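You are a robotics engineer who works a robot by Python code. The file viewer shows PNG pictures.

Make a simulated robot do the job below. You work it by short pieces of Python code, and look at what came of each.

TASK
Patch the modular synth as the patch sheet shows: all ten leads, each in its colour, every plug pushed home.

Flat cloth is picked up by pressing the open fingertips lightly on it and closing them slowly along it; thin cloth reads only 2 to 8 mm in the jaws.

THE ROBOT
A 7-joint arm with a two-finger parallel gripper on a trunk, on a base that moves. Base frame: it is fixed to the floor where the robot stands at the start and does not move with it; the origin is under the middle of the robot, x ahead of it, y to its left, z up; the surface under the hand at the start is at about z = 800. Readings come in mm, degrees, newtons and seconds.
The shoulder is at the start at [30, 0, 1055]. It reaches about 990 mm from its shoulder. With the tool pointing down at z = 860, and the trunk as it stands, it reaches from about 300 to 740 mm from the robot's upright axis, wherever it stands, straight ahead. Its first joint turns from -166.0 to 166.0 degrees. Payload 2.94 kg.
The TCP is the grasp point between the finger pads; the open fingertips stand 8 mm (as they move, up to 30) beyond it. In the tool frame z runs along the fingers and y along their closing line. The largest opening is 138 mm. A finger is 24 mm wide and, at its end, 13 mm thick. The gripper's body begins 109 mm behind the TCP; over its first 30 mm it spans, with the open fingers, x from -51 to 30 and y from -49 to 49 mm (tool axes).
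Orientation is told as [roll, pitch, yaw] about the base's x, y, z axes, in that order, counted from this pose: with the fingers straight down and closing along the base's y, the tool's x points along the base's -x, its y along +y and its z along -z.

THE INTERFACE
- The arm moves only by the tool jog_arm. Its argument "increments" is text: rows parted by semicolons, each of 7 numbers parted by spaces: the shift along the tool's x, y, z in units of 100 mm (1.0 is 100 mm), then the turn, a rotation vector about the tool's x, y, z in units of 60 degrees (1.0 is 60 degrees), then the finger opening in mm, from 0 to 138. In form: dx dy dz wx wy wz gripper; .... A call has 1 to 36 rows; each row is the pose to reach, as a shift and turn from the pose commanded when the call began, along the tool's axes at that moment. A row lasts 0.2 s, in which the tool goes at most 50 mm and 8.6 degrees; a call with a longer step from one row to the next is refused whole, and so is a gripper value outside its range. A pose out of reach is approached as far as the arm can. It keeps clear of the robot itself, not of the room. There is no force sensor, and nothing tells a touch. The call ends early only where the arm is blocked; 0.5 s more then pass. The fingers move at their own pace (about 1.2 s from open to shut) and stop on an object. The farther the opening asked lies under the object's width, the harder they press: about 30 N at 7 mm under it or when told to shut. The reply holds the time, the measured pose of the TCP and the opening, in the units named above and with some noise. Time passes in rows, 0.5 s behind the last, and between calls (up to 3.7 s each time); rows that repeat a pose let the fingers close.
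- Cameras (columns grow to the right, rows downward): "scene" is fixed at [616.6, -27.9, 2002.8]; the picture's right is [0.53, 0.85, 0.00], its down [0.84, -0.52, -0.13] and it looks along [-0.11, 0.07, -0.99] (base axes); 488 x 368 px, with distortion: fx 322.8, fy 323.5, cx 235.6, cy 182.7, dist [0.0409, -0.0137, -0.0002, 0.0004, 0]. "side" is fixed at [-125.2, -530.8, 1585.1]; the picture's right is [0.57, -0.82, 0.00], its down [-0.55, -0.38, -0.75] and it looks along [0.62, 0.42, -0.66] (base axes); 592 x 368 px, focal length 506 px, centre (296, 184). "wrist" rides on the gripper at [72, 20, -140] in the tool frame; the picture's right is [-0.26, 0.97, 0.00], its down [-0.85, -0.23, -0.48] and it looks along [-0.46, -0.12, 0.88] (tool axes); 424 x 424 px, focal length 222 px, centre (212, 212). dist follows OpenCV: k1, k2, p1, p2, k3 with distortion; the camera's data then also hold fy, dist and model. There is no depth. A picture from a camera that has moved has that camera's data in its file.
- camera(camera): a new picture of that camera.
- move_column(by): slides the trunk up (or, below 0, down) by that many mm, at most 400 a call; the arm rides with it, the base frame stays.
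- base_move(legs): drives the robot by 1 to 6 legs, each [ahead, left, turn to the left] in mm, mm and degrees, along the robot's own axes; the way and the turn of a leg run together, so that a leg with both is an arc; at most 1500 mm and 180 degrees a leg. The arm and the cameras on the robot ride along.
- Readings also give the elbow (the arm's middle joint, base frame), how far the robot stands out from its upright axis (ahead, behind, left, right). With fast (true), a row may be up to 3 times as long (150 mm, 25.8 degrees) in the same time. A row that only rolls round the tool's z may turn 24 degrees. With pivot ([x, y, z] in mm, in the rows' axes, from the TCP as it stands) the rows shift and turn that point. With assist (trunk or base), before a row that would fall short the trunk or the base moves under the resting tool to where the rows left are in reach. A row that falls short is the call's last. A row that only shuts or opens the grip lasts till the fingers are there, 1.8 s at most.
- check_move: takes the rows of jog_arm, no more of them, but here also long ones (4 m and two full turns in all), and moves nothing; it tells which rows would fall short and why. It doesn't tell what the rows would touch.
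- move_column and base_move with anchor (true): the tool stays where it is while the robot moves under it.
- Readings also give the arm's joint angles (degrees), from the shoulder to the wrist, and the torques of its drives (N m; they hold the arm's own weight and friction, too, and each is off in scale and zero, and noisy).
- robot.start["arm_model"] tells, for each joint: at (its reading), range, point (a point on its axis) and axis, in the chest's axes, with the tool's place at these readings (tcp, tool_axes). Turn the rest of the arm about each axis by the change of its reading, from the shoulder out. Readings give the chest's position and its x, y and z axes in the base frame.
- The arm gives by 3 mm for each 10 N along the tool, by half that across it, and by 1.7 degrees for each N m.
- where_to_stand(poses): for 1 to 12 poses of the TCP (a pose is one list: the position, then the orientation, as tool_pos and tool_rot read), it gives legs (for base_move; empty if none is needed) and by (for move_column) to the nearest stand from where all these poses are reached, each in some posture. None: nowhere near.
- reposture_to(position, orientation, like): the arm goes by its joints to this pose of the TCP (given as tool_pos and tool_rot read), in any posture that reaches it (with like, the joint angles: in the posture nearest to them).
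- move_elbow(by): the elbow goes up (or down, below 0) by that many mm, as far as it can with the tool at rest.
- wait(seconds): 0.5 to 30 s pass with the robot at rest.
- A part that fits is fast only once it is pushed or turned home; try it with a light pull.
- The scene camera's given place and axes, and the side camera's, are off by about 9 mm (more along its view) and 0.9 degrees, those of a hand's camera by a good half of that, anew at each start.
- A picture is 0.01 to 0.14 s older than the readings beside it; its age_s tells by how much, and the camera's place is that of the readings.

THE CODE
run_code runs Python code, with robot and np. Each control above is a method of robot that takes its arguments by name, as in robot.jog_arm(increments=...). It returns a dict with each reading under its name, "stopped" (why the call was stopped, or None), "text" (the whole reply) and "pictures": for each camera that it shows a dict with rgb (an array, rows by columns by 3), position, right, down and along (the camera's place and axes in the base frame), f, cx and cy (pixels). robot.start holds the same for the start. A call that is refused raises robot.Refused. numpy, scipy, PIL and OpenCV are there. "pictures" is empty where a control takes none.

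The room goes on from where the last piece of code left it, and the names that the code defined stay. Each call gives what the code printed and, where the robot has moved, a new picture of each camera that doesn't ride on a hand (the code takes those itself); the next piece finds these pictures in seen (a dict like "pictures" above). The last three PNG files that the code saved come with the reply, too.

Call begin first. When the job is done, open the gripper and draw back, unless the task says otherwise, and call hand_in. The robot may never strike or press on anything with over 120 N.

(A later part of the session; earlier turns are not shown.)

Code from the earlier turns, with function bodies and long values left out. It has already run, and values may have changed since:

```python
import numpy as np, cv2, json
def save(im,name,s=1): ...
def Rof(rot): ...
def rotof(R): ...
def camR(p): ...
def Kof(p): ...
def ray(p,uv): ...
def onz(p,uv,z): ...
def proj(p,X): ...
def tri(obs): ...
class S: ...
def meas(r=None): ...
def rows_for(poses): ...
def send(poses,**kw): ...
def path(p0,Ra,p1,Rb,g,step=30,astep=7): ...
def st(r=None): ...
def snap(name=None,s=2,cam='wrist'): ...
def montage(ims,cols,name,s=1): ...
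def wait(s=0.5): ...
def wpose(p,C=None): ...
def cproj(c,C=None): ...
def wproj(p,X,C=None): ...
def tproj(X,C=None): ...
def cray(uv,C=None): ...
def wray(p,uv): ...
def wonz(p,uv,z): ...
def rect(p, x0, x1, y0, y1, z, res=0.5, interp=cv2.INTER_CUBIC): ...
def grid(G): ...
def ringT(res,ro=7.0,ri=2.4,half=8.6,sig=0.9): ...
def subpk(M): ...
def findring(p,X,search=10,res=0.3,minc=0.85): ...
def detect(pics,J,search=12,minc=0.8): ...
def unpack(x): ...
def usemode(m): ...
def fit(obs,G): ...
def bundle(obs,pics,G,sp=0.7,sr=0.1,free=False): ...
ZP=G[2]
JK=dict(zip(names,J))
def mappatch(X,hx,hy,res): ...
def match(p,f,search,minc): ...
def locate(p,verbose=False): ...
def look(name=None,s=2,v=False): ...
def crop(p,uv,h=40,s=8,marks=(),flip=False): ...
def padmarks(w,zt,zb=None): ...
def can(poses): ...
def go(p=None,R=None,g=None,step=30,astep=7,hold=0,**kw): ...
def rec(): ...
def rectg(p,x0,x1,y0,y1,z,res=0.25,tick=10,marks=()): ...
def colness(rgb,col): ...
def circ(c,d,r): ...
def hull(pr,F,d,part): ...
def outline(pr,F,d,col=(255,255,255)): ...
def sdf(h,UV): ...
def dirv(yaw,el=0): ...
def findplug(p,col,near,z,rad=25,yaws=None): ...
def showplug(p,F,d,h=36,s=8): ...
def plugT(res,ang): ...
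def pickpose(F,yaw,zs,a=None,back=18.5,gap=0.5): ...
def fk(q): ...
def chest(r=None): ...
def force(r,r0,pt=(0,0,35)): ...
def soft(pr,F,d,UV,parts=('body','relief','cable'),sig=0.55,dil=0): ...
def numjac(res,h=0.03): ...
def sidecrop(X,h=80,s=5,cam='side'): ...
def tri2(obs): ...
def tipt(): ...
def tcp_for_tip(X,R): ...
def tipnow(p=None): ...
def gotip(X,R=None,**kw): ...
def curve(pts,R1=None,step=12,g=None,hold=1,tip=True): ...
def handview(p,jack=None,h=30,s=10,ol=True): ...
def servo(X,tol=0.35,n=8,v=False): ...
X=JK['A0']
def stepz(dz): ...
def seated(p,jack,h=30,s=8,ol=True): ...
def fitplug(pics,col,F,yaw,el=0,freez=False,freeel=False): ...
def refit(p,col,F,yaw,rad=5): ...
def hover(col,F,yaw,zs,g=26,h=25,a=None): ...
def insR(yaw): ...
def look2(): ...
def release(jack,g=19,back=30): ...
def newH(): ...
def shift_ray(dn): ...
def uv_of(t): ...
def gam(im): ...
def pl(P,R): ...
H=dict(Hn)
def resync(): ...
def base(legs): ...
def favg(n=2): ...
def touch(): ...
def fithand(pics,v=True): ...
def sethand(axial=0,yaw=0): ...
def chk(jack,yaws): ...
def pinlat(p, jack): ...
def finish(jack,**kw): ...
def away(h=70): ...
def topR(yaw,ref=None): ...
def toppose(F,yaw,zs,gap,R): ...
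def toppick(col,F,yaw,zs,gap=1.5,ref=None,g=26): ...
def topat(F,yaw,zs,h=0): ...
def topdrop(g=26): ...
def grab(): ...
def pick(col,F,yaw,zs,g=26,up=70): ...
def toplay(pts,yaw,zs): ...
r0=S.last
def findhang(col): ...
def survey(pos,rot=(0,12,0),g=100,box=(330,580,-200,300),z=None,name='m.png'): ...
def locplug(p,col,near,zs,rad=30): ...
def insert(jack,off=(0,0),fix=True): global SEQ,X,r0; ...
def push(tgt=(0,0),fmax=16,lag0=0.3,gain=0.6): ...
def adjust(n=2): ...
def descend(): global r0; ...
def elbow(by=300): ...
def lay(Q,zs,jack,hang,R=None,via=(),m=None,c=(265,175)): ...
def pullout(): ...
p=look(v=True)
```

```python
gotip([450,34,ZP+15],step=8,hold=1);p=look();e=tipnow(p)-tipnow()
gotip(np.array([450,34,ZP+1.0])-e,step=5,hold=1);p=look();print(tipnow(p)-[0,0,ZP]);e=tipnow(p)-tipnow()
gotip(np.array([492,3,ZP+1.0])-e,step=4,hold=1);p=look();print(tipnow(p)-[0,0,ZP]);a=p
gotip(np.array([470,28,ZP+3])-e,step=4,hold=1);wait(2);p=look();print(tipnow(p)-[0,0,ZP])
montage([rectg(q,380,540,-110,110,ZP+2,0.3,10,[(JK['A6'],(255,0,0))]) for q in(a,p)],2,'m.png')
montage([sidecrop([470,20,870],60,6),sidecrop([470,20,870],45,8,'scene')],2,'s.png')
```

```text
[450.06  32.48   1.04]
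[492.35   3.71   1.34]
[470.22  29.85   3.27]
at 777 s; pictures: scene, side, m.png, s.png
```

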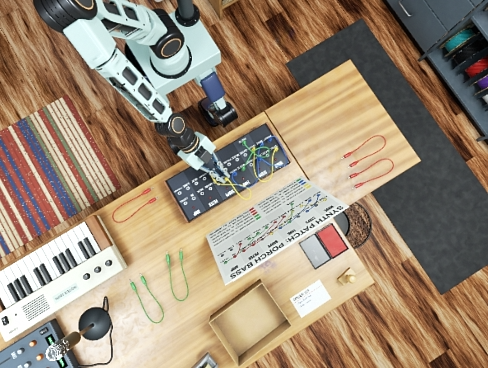

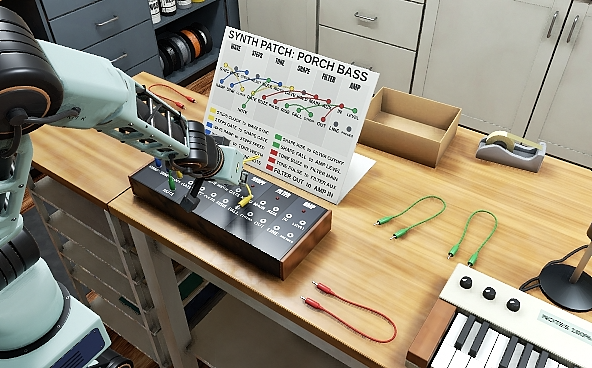

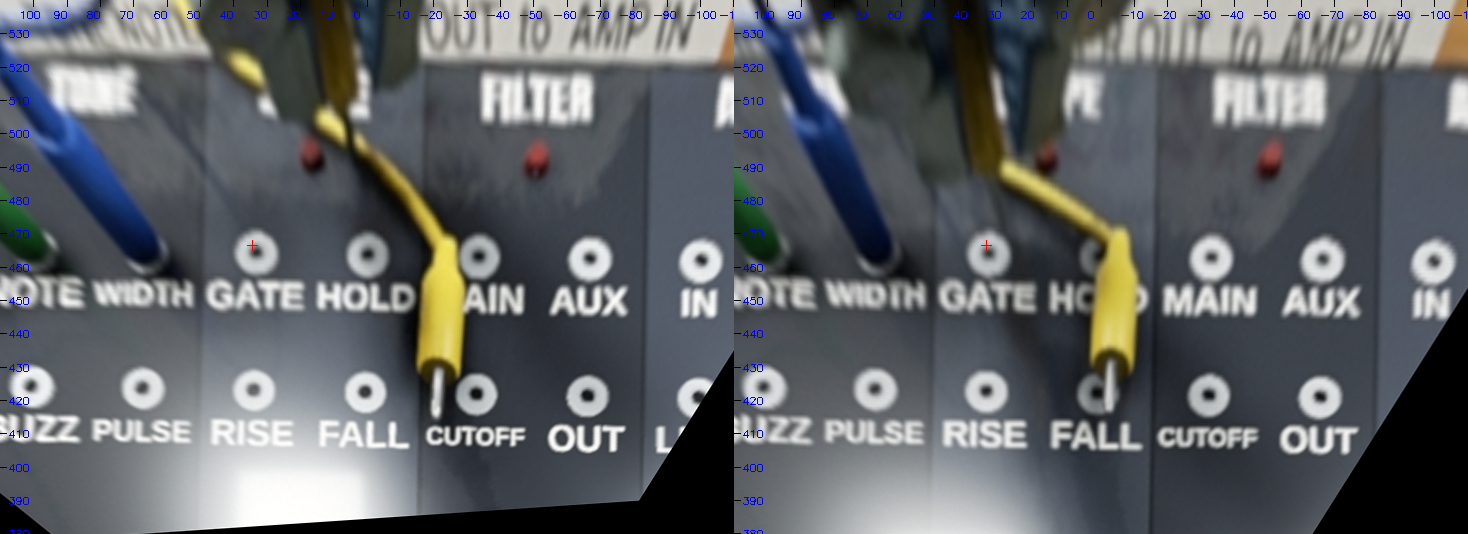

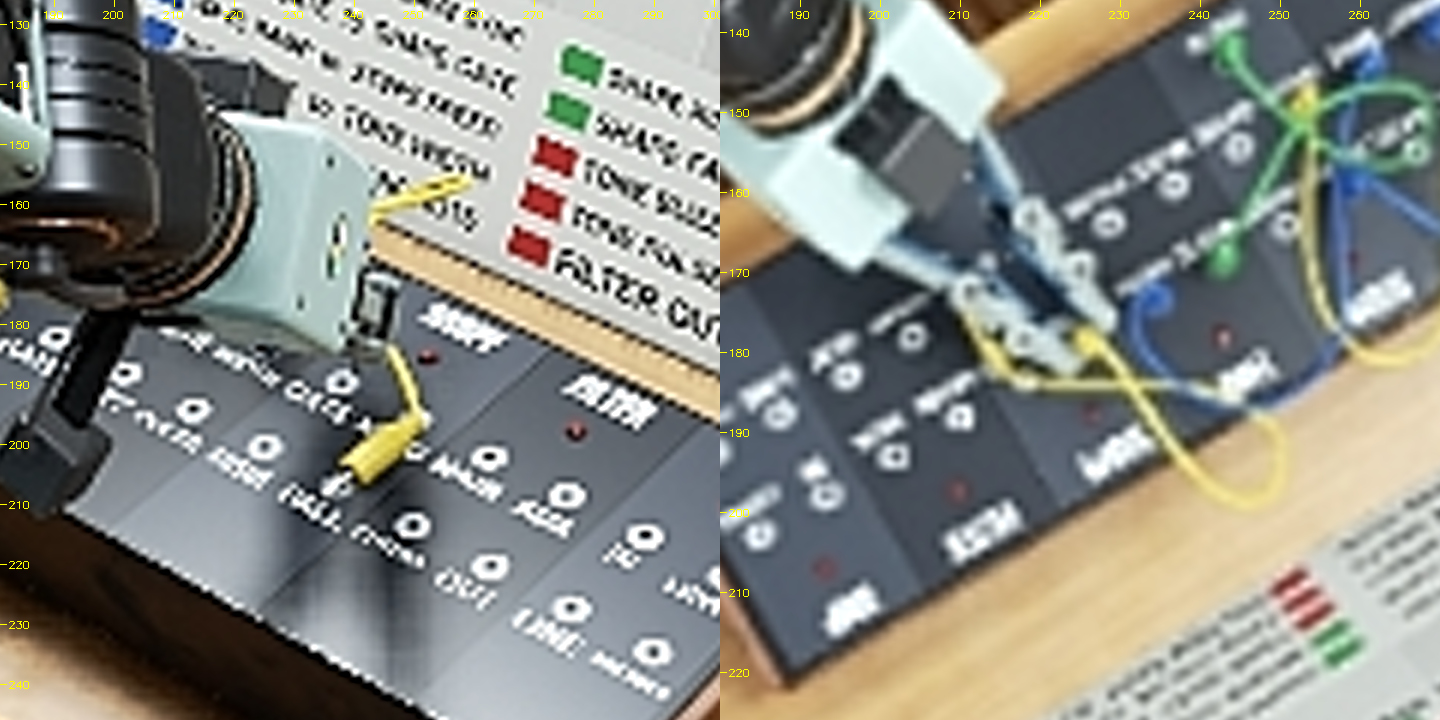

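```python
chk('A6',(10,));gotip(JK['A6']+[0,0,4],insR(10),step=4,astep=3,hold=1);p=look();save(rectg(p,380,540,-110,110,ZP+2,0.3,10,[(JK['A6'],(255,0,0))]),'m.png')
if finish('A6'):
    away();go(S.p+[10,0,30],[0,-10,0]);p=survey([450,-10,1010]);F,yaw=locplug(p,'y',(445,-10),ZP,40);st()
```

```text
A6 10 every row is in reach
pin lateral -0.12 dip 105 [-0.36  0.13  1.63] n 45
entry [[-0.9, 0.8, 0.9, 1.6, -0.0], [-0.8, 0.5, -0.1, -2.3, -0.2], [-0.0, -0.2, -0.2, -0.4, 0.5], [0.5, 0.1, -1.3, -2.6, 0.2], [0.5, 0.0, -2.1, -3.0, 0.2], [0.5, 0.0, -2.7, -1.2, 0.4]]
u 0.6 0.6 0.5 0.5 0.5 0.8 0.8 0.8 0.8 0.7 0.7 0.4 0.4 0.4 0.4 0.5 0.6 0.6 0.7 0.8
v 0.1 0.1 0.1 0.1 0.1 0.1 0.1 0.1 0.1 0.1 0.1 0.1 0.0 0.0 0.0 -0.1 -0.2 -0.3 -0.3 -0.4
depth -3.8 -3.8 -5.3 -5.4 -7.2 -7.8 -7.8 -8.5 -9.3 -9.3 -9.4 -10.8 -13.3 -13.3 -13.3 -13.3 -13.4 -13.4 -13.5 -13.6
Fz -2 0 -0 -2 -0 2 2 0 3 3 6 4 1 5 9 6 12 13 16 17
last [  0.78  -0.36 -13.59   4.31  -3.21  16.9    9.5 ] w 11.7 OK
after release F [-7.44 -0.58 10.46]
locate n 50 res 0.07 corr [-0.23  0.68 -0.91  0.08  0.02 -0.12]
plug [420.52  13.68 863.87] yaw 169.4 score 0.48 rms 0.19
t 798.3 pos [ 453.3  -10.7 1011.6] rot [-0.1 12.1  0.2] w 100.0 | err [ 3.3 -0.7  1.6] [-0.1   0.1   0.22] | q [157.5, -31.5, 131.6, 86.6, 18.3, 83.4, -27.6]
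at 798 s; pictures: scene, side, c.png, w.png, m.png
```

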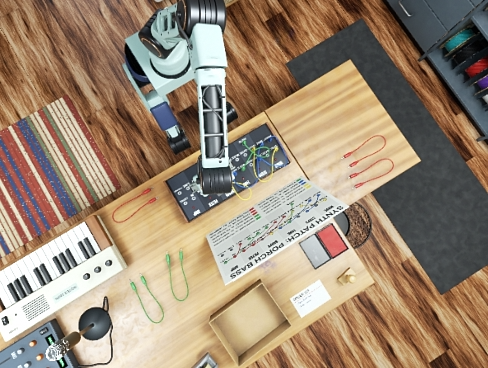

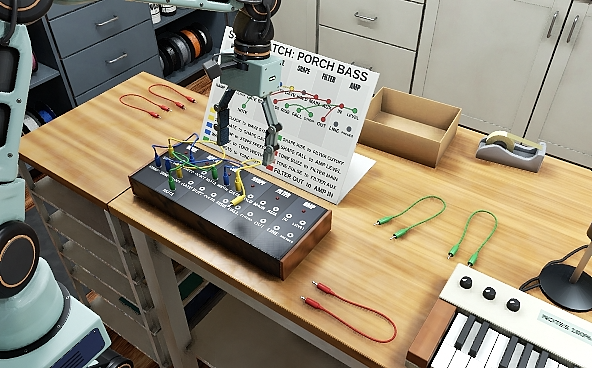

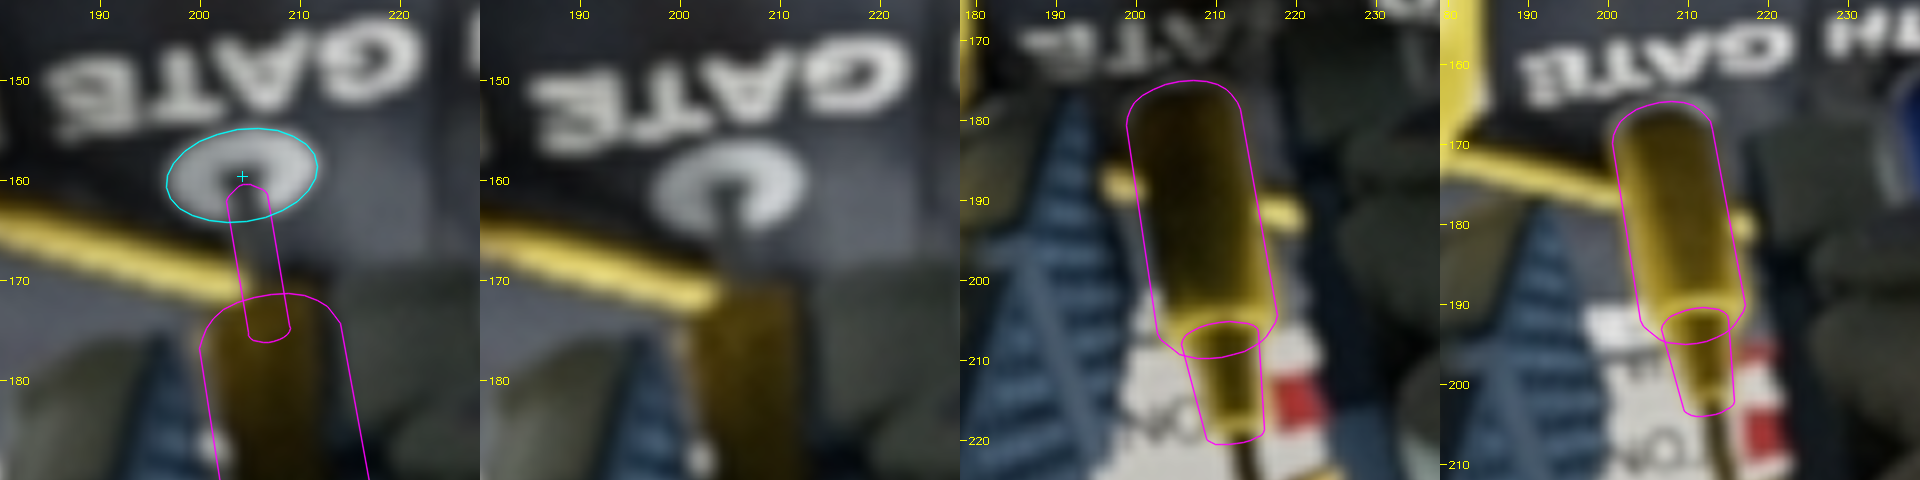

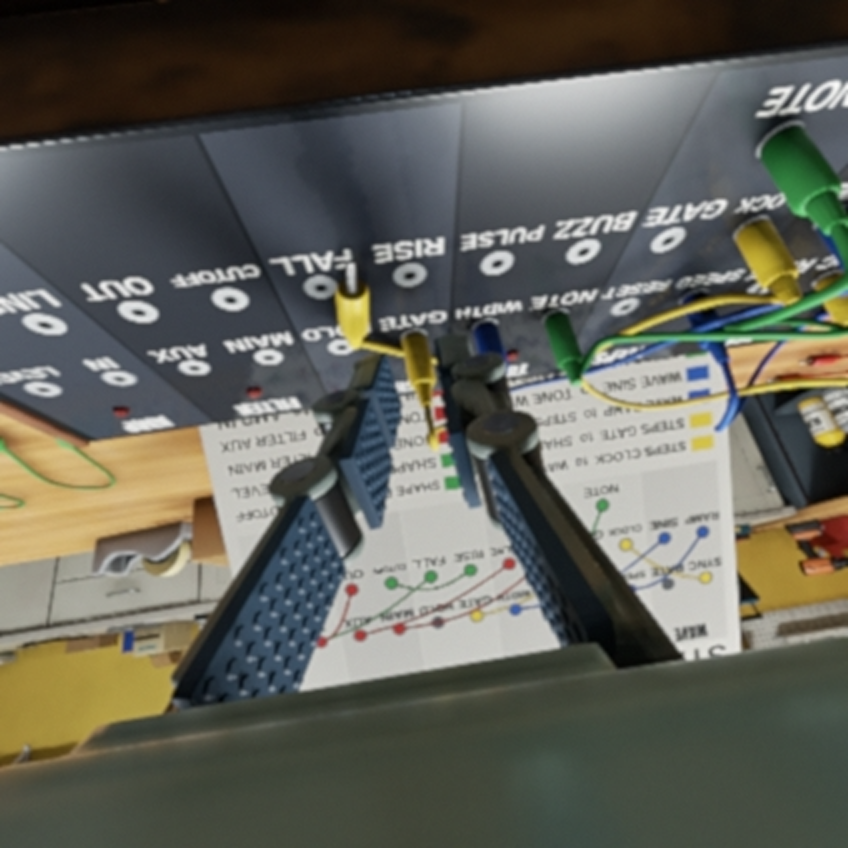

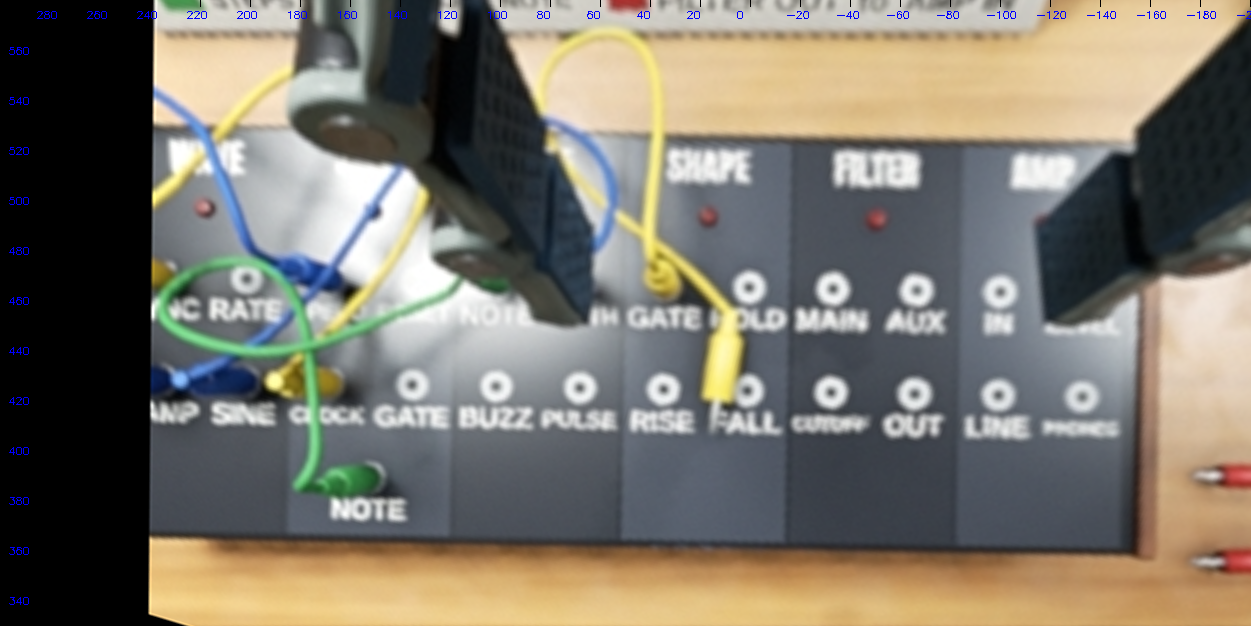

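```python
def repost(pos,rot,like):
    r=robot.reposture_to(position=list(map(float,pos)),orientation=list(map(float,rot)),like=like);S.last=r;S.p=np.array(pos,float);S.R=Rof(rot);st();print(r['stopped'])
go([430,-10,1150],[0,0,0],g=26);repost([430,-10,1150],[0,0,0],[12,3,0,90,0,88,-12])
q=toppick('y',F,yaw,ZP,1.5,ref=0,g=22);assert 10<S.last['width']<13
go(S.p+[0,0,5]);ps=[topat([425,-40],-175,ZP,8),topat([420,-115],-125,ZP,6)]
for P,R in ps: go(P,R,step=7,astep=4)
p=look();go(S.p+[0,0,-5.3-(p['tp']-S.p)[2]],hold=1);topdrop();wait(2);p=look(v=True)
F,yaw=locplug(p,'y',(428,-104),ZP,30);save(sidecrop([470,-20,870],70,6),'s.png');save(rectg(p,340,580,-200,100,ZP+4,0.4,20),'m.png')
P,R=pickpose(F,yaw,ZP);print(can([(P+[0,0,70],R,26),(P,R,26)]))
```

```text
t 804.6 pos [ 430.6  -10.4 1150.2] rot [-0.1  0.  -0.2] w 26.0 | err [ 0.6 -0.4  0.2] [-0.1  0.  -0.2] | q [17.6, 8.8, 5.5, 84.3, -0.8, 86.9, -11.8]
None
top [422.08  13.48 863.87] 170.54865878756047 0.634354 0.17961782273869903 [0.24 0.24 0.22]
F [ 0.58 -0.53 -1.36]
width 11.5
locate n 30 res 0.07 corr [-0.68  0.8   0.    0.01 -0.01 -0.01]
plug [447.09 -70.43 863.87] yaw -126.4 score 0.26 rms 0.11
(True, 'every row is in reach')
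at 821 s; pictures: scene, side, s.png, m.png
```

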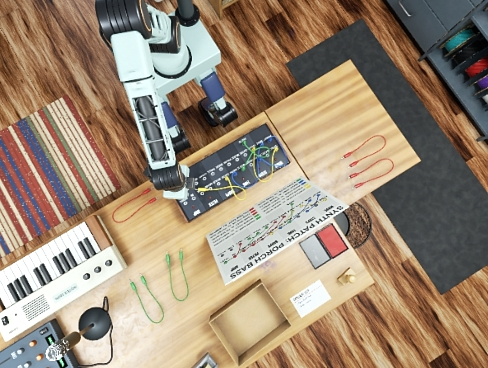

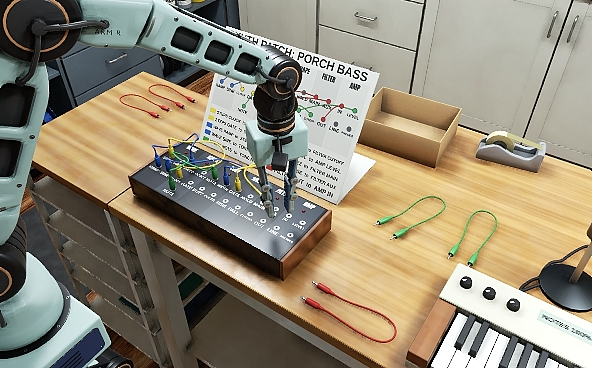

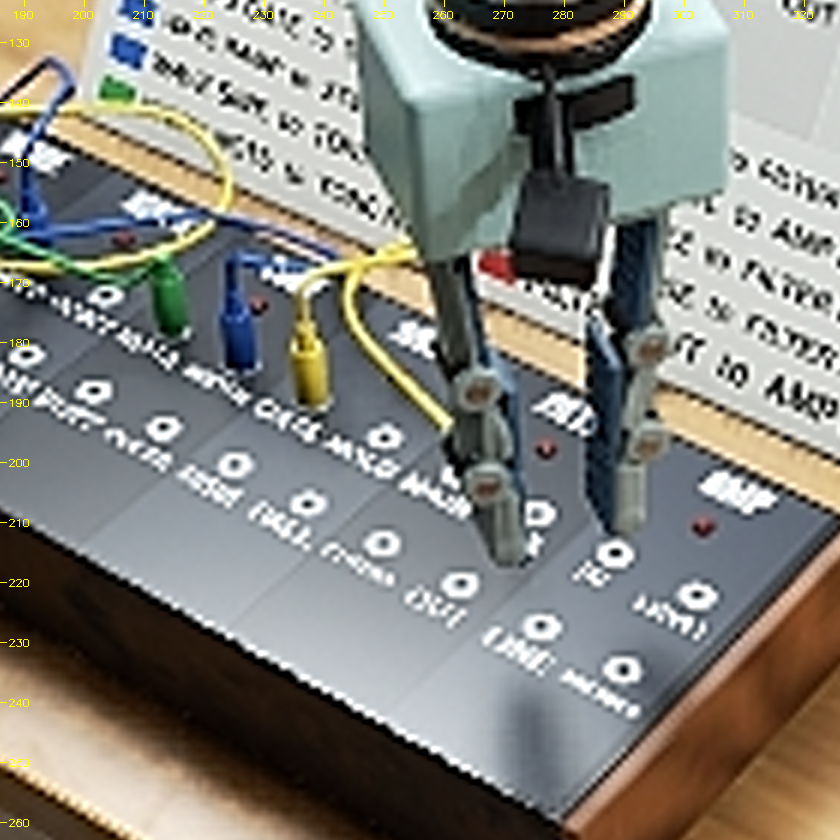

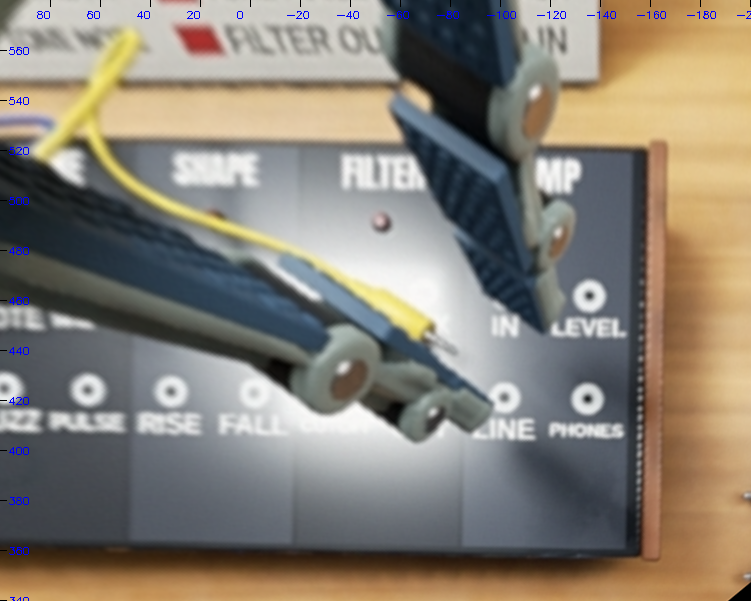

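```python
go(S.p+[0,0,40]);pick('y',F,yaw,ZP);chk('B3',(60,75,90));save(sidecrop([470,20,890],70,6),'s.png')
```

```text
hover [445.39 -71.43 863.87] yaw -123.4 score 0.72 rms 0.12 27 vis-cmd [-0.06 -0.5  -1.41]
touch 6: corner-zs 1.07 Ft [ 5.08 -0.26 39.91] dt [0.64 0.   0.77] back 18.7 score 0.69 rms 0.15 F [ 0.3  -0.48  2.6 ] loc 25
width 11.5 F [ 0.07 -0.28 -0.98]
hand fit: axial 1.84 yaw -0.95 tip y -0.89 rms 1.92
t 833.5 pos [465.1 -42.3 904. ] rot [ 0.  50.1 56.5] w 11.5 | err [ 0.34 -0.59 -0.73] [-0.08  0.06 -0.14] | q [-1.9, 47.5, 3.8, 81.9, -39.5, 88.7, -36.2]
B3 60 every row is in reach
B3 75 every row is in reach
B3 90 every row is in reach
at 833 s; pictures: scene, side, c.png, s.png
```

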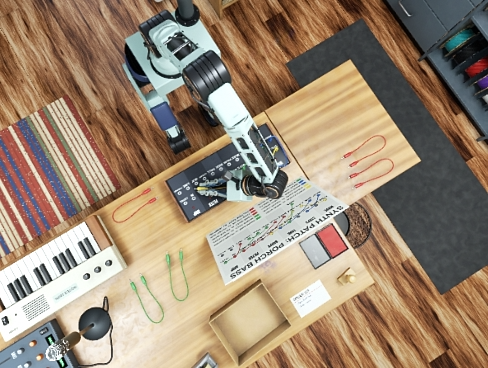

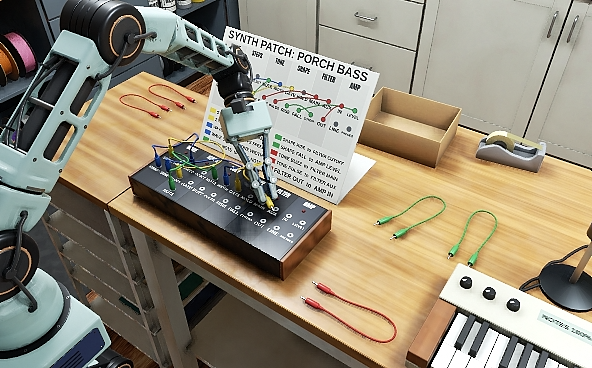

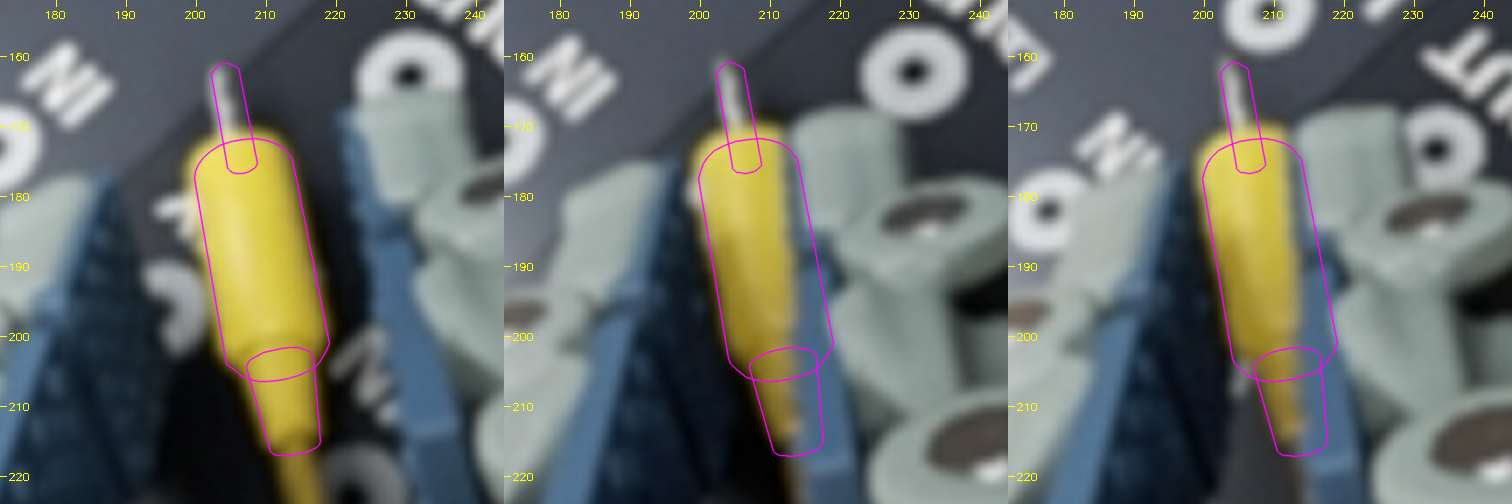

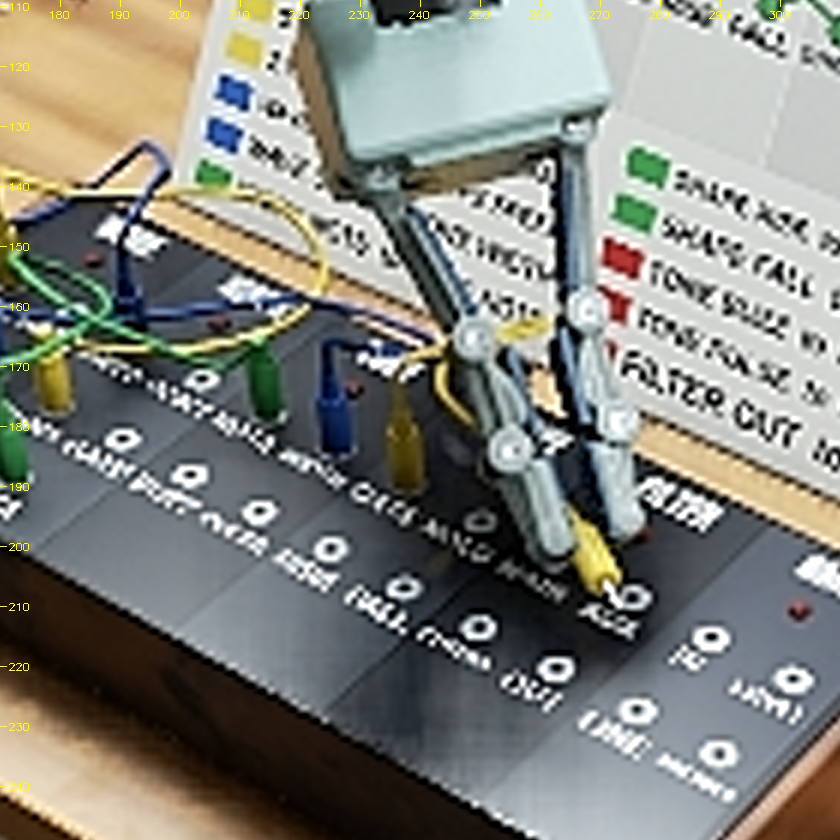

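```python
sethand(0.5,-0.4)
curve([[450,-80,950],[470,-40,1070]],Rof([0,10,60]),step=12);s1=snap(cam='side')
curve([[500,100,1090],[510,220,1010]],insR(70),step=12);s2=snap(cam='side')
curve([[490,240,965],[445,165,955],[428,138,930],JK['B3']+[0,0,24]],step=9);p=look(v=True);st();s3=snap(cam='side')
montage([crop(s,(215,145),70,4) for s in(s1,s2,s3)],3,'s.png');save(p['rgb'],'w.png',2);save(gam(handview(p,'B3')),'c.png')
```

```text
locate n 16 res 0.17 corr [-0.44 -0.93  1.02  0.08  0.01 -0.03]
t 848.8 pos [419.6 116.8 930.4] rot [  0.6 -39.7  69.6] w 11.5 | err [ 0.75  0.19 -0.02] [ 0.03  0.05 -0.02] | q [39.8, 17.9, 21.6, 123.9, 46.1, 49.5, -122.8]
at 849 s; pictures: scene, side, s.png, w.png, c.png
```

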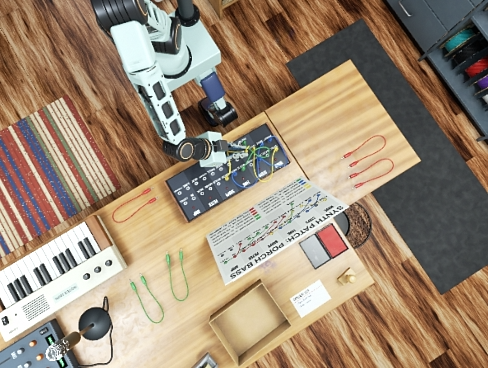

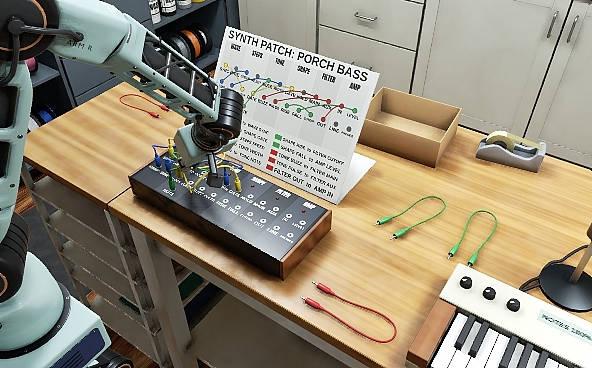

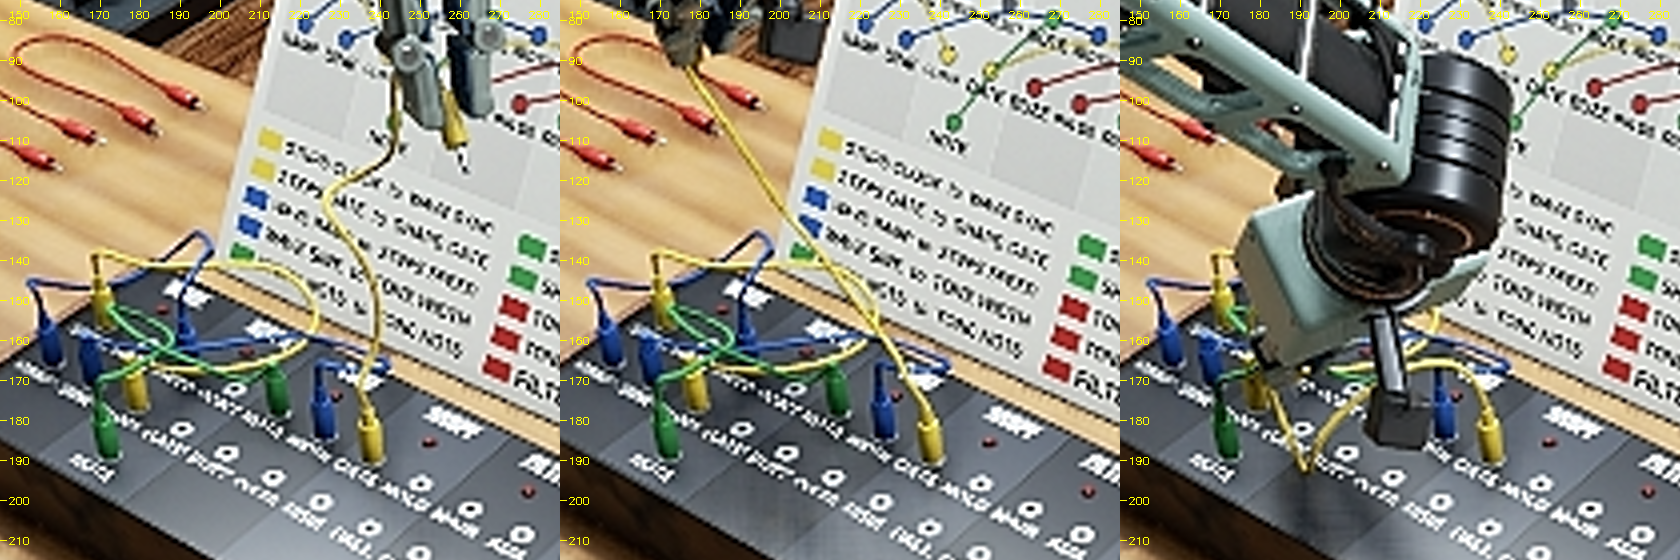

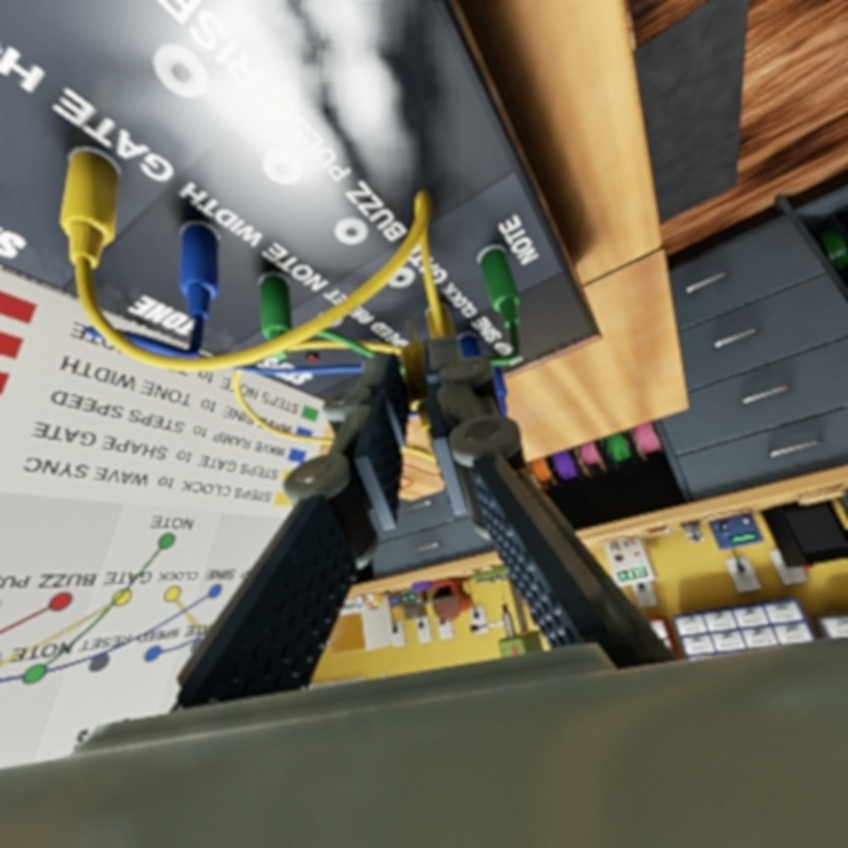

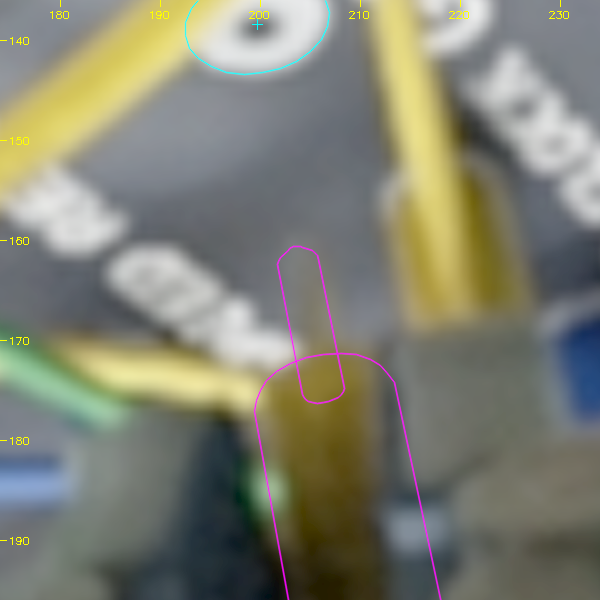

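```python
curve([[430,135,980],[480,40,1010]],insR(30),step=12)
curve([[550,-20,970],[580,20,925]],insR(20),step=10);s1=snap(cam='side')
curve([[580,100,925],[540,150,950]],insR(40),step=9);s2=snap(cam='side')
curve([[470,145,960],[430,138,935],JK['B3']+[0,0,24]],insR(70),step=8);p=look(v=True);st();s3=snap(cam='side')
montage([crop(s,(230,150),70,4) for s in(s1,s2,s3)],3,'s.png');save(p['rgb'],'w.png',2);save(gam(handview(p,'B3')),'c.png')
```

```text
locate n 19 res 0.11 corr [ 0.69  0.11  0.32  0.06 -0.03 -0.04]
t 865.2 pos [419.2 116.3 930.1] rot [  0.8 -39.6  69.4] w 11.5 | err [ 0.35 -0.31 -0.32] [-0.01  0.23 -0.09] | q [43.0, 18.5, 25.5, 123.9, 44.8, 48.3, -121.5]
at 865 s; pictures: scene, side, s.png, w.png, c.png
```

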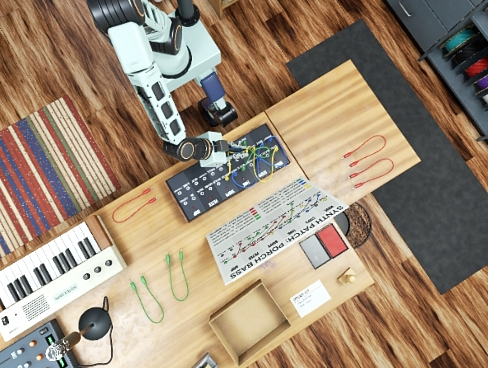

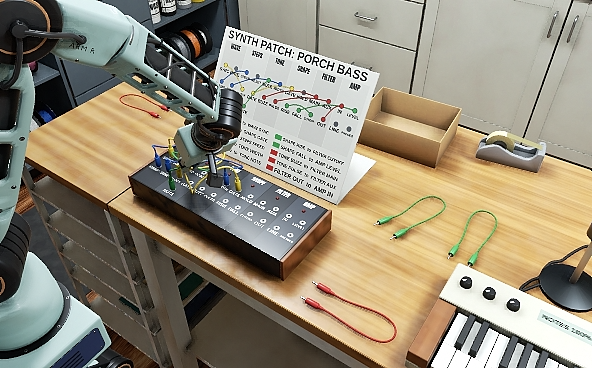

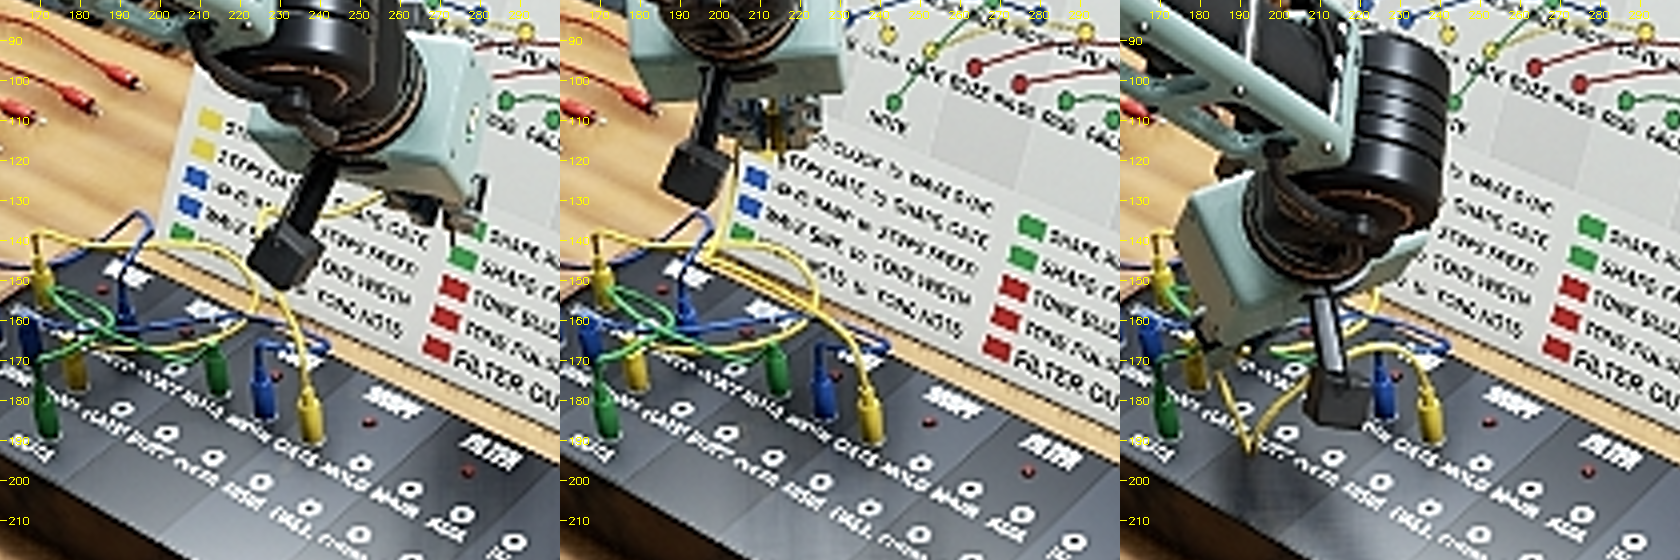

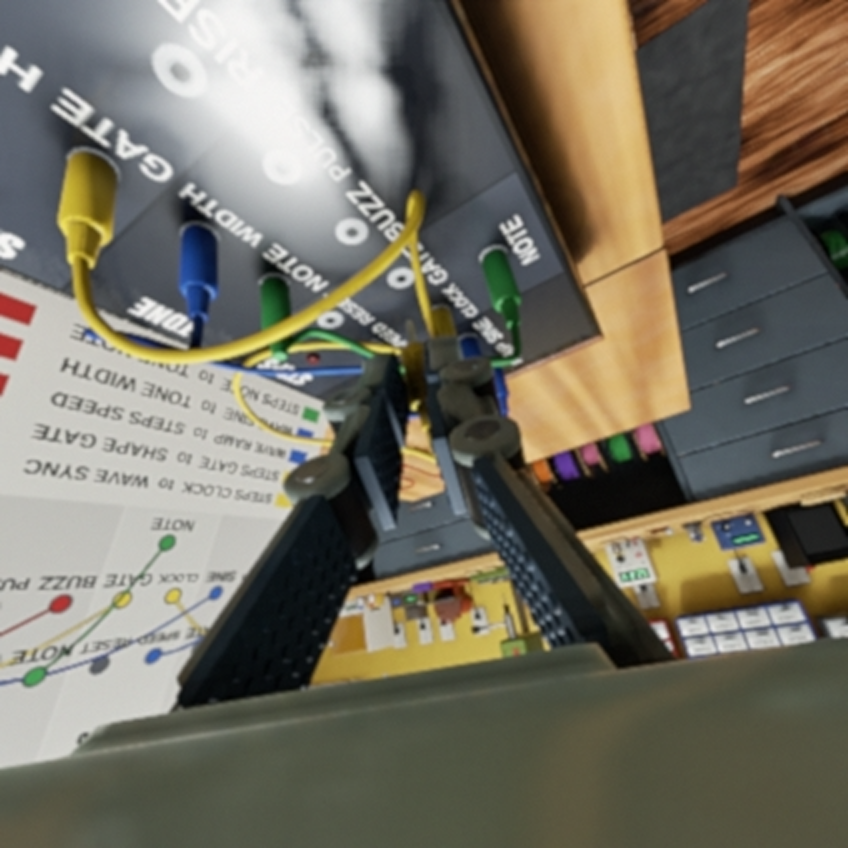

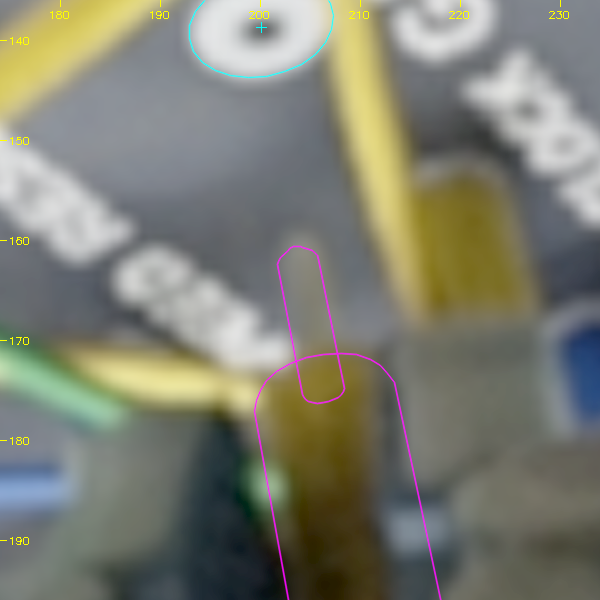

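```python
if finish('B3'):
    go(S.p-S.R[:,2]*30+[0,0,10],step=10);s1=snap(cam='side');away();go(S.p+[0,0,20],[0,-10,30]);p=survey([420,70,1040],box=(330,600,-160,300),g=138)
    save(sidecrop([440,80,880],60,7),'s.png')
```

```text
pin lateral -0.49 dip 37 [ 0.32 -0.19  2.2 ] n 19
after fix (np.float64(-0.8040082845496872), np.float64(37.38690694173178)) [-0.53  0.47  1.15]
entry [[-0.0, -0.0, -0.3, 3.2, -0.3], [-0.1, -0.0, -0.4, 5.1, 0.4], [0.0, -0.6, -2.2, 2.8, -0.6], [0.0, -0.6, -2.2, 2.5, 0.2], [0.0, -0.6, -2.5, 2.8, 0.8], [-0.0, -0.6, -3.5, 3.6, 0.5]]
u -0.6 -0.6 -0.6 -0.6 -0.6 -0.5 0.1 0.1 0.1 0.5 0.4 0.4 0.5 0.5
v -0.2 -0.2 -0.2 -0.3 -0.3 -0.3 -0.4 -0.4 -0.4 -0.5 -0.5 -0.5 -0.5 -0.5
depth -5.4 -5.4 -6.6 -7.2 -7.4 -8.1 -8.6 -10.4 -11.2 -12.1 -12.9 -13.0 -13.0 -13.0
Fz 2 4 4 5 7 8 10 10 10 9 9 12 19 23
last [  0.51  -0.54 -13.04  -1.29   0.35  22.72   4.99] w 11.5 OK
after release F [-0.15 -0.37  0.07]
locate n 37 res 0.08 corr [-0.13  0.31  0.4   0.04  0.01 -0.07]
at 888 s; pictures: scene, side, w.png, m.png, s.png
```

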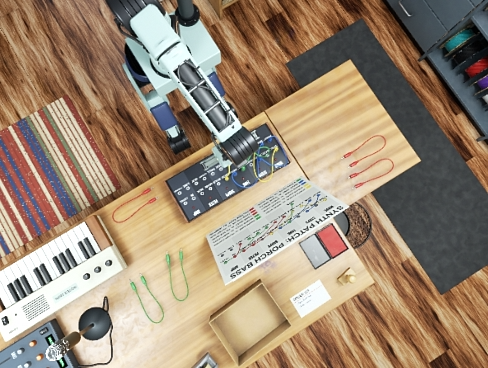

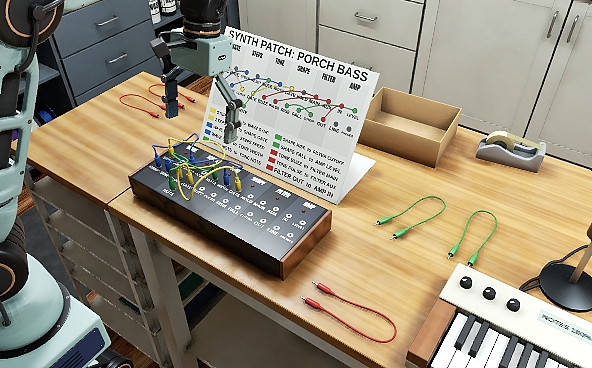

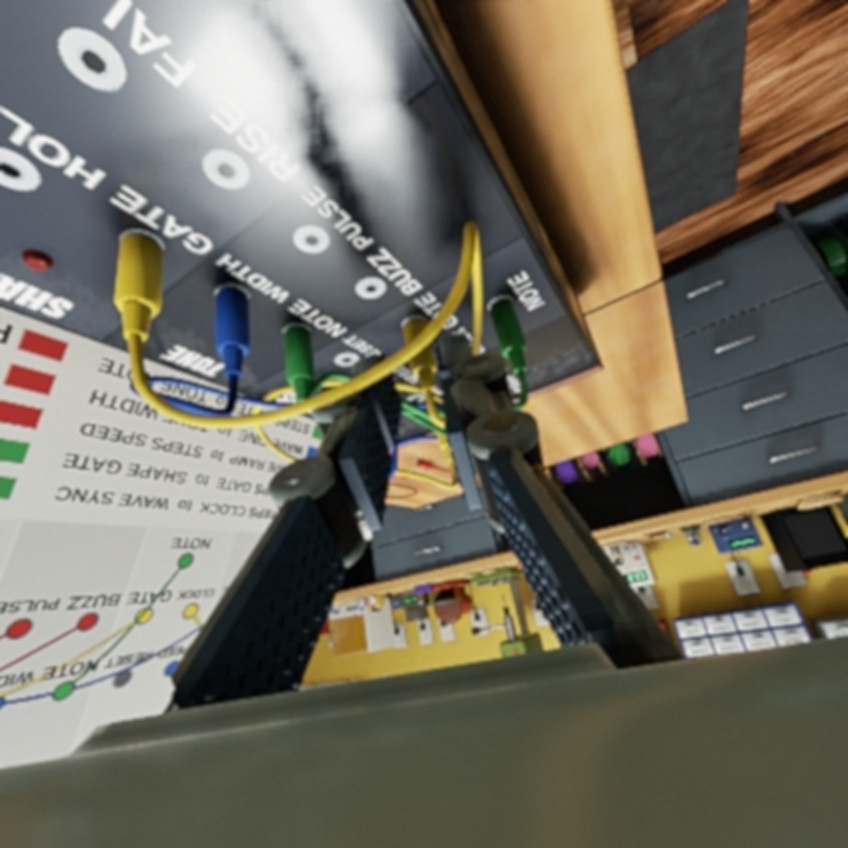

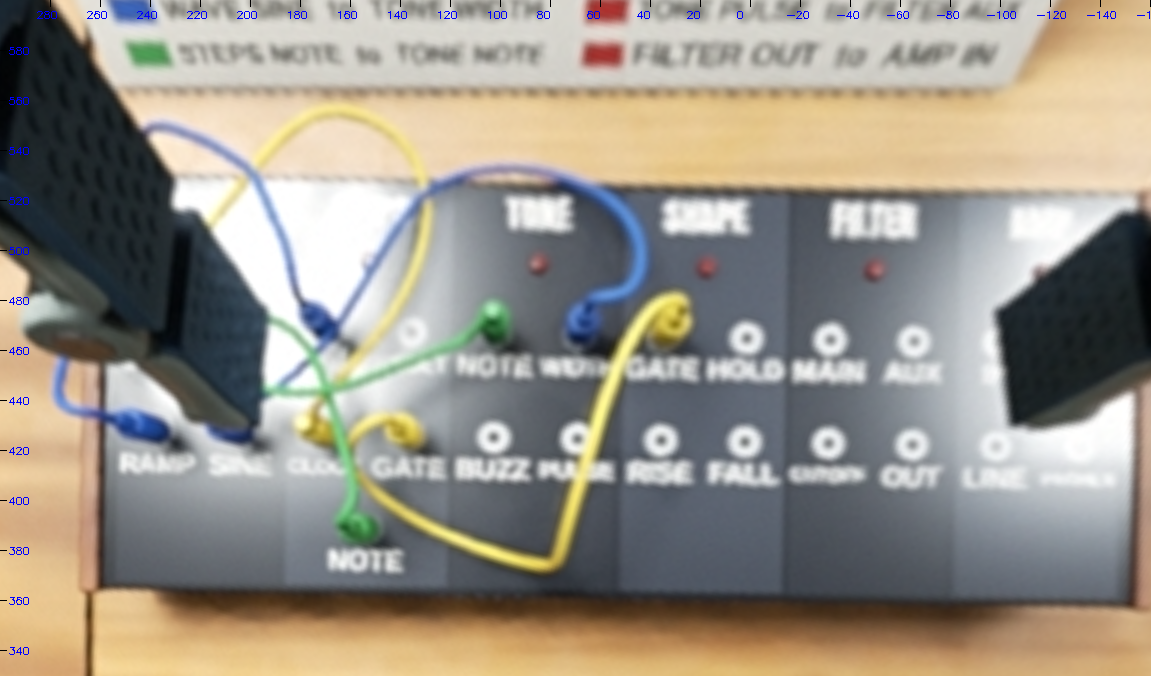

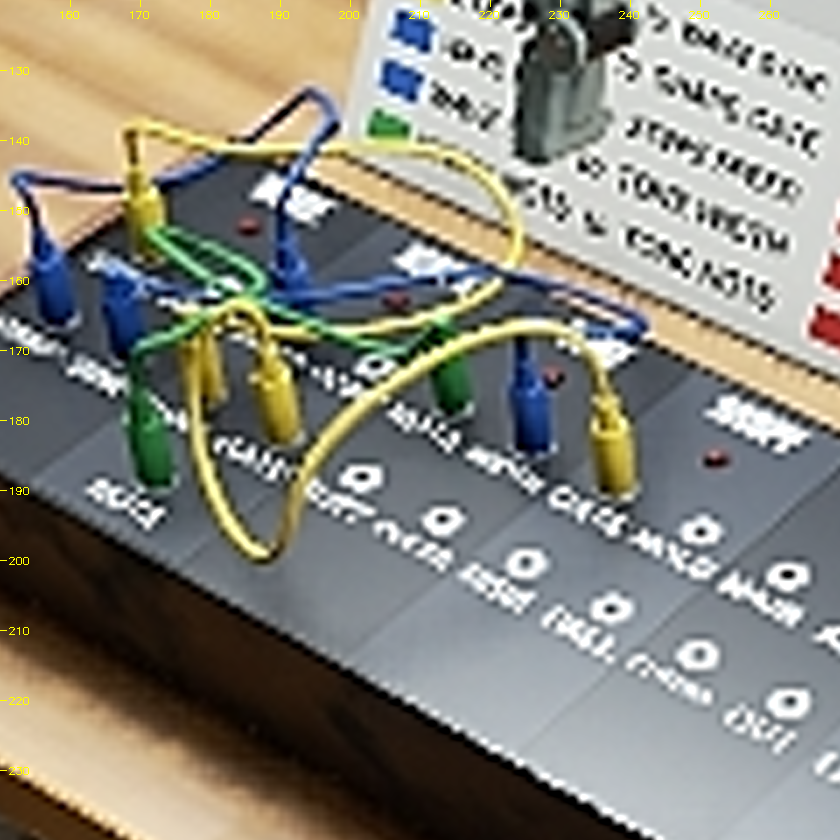

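```python
pa=p;go([400,60,1000],[0,-20,60],g=100,hold=2);pb=look(v=True)
def trace(pics,col,box,step=1.5,thr=0.5):
    g=np.stack(np.meshgrid(*[np.arange(a,b,step) for a,b in box],indexing='ij'),-1).reshape(-1,3);v=np.ones(len(g))
    for p in pics:
        c=colness(p['rgb'],col);uv=np.round(wproj(p,g)).astype(int).clip(0,423);v=np.minimum(v,c[uv[:,1],uv[:,0]])
    return g[v>thr]
T=trace([pa,pb],'y',[(360,450),(40,135),(ZP,ZP+80)],1.0,0.3)
for y0 in range(45,135,8):
    k=T[(T[:,1]>=y0)&(T[:,1]<y0+8)]
    if len(k): print(y0,len(k),np.percentile(k[:,0],[10,50,90]),np.percentile(k[:,2]-ZP,[10,50,90]))
save(pb['rgb'],'w.png',2)
```

```text
locate n 28 res 0.07 corr [-0.32  0.2   1.14  0.02  0.04  0.09]
45 123 [446. 448. 449.] [72.2 76.  78. ]
53 450 [439. 446. 449.] [62. 67. 71.]
61 1230 [419.9 429.  441. ] [60. 65. 70.]
69 652 [388. 402. 424.] [53. 59. 63.]
77 162 [373. 387. 394.] [31. 47. 51.]
85 561 [373. 374. 376.] [18. 34. 73.]
93 1378 [375. 377. 379.] [ 9. 48. 74.]
101 1728 [378. 380. 383.] [10. 48. 73.]
109 1747 [381. 384. 387.] [12. 41. 64.]
117 1724 [385. 388. 391.] [ 8. 31. 56.]
125 3734 [390. 419. 425.] [10. 34. 64.]
133 1374 [393. 422. 428.] [ 7. 26. 55.]
at 890 s; pictures: scene, side, w.png
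```

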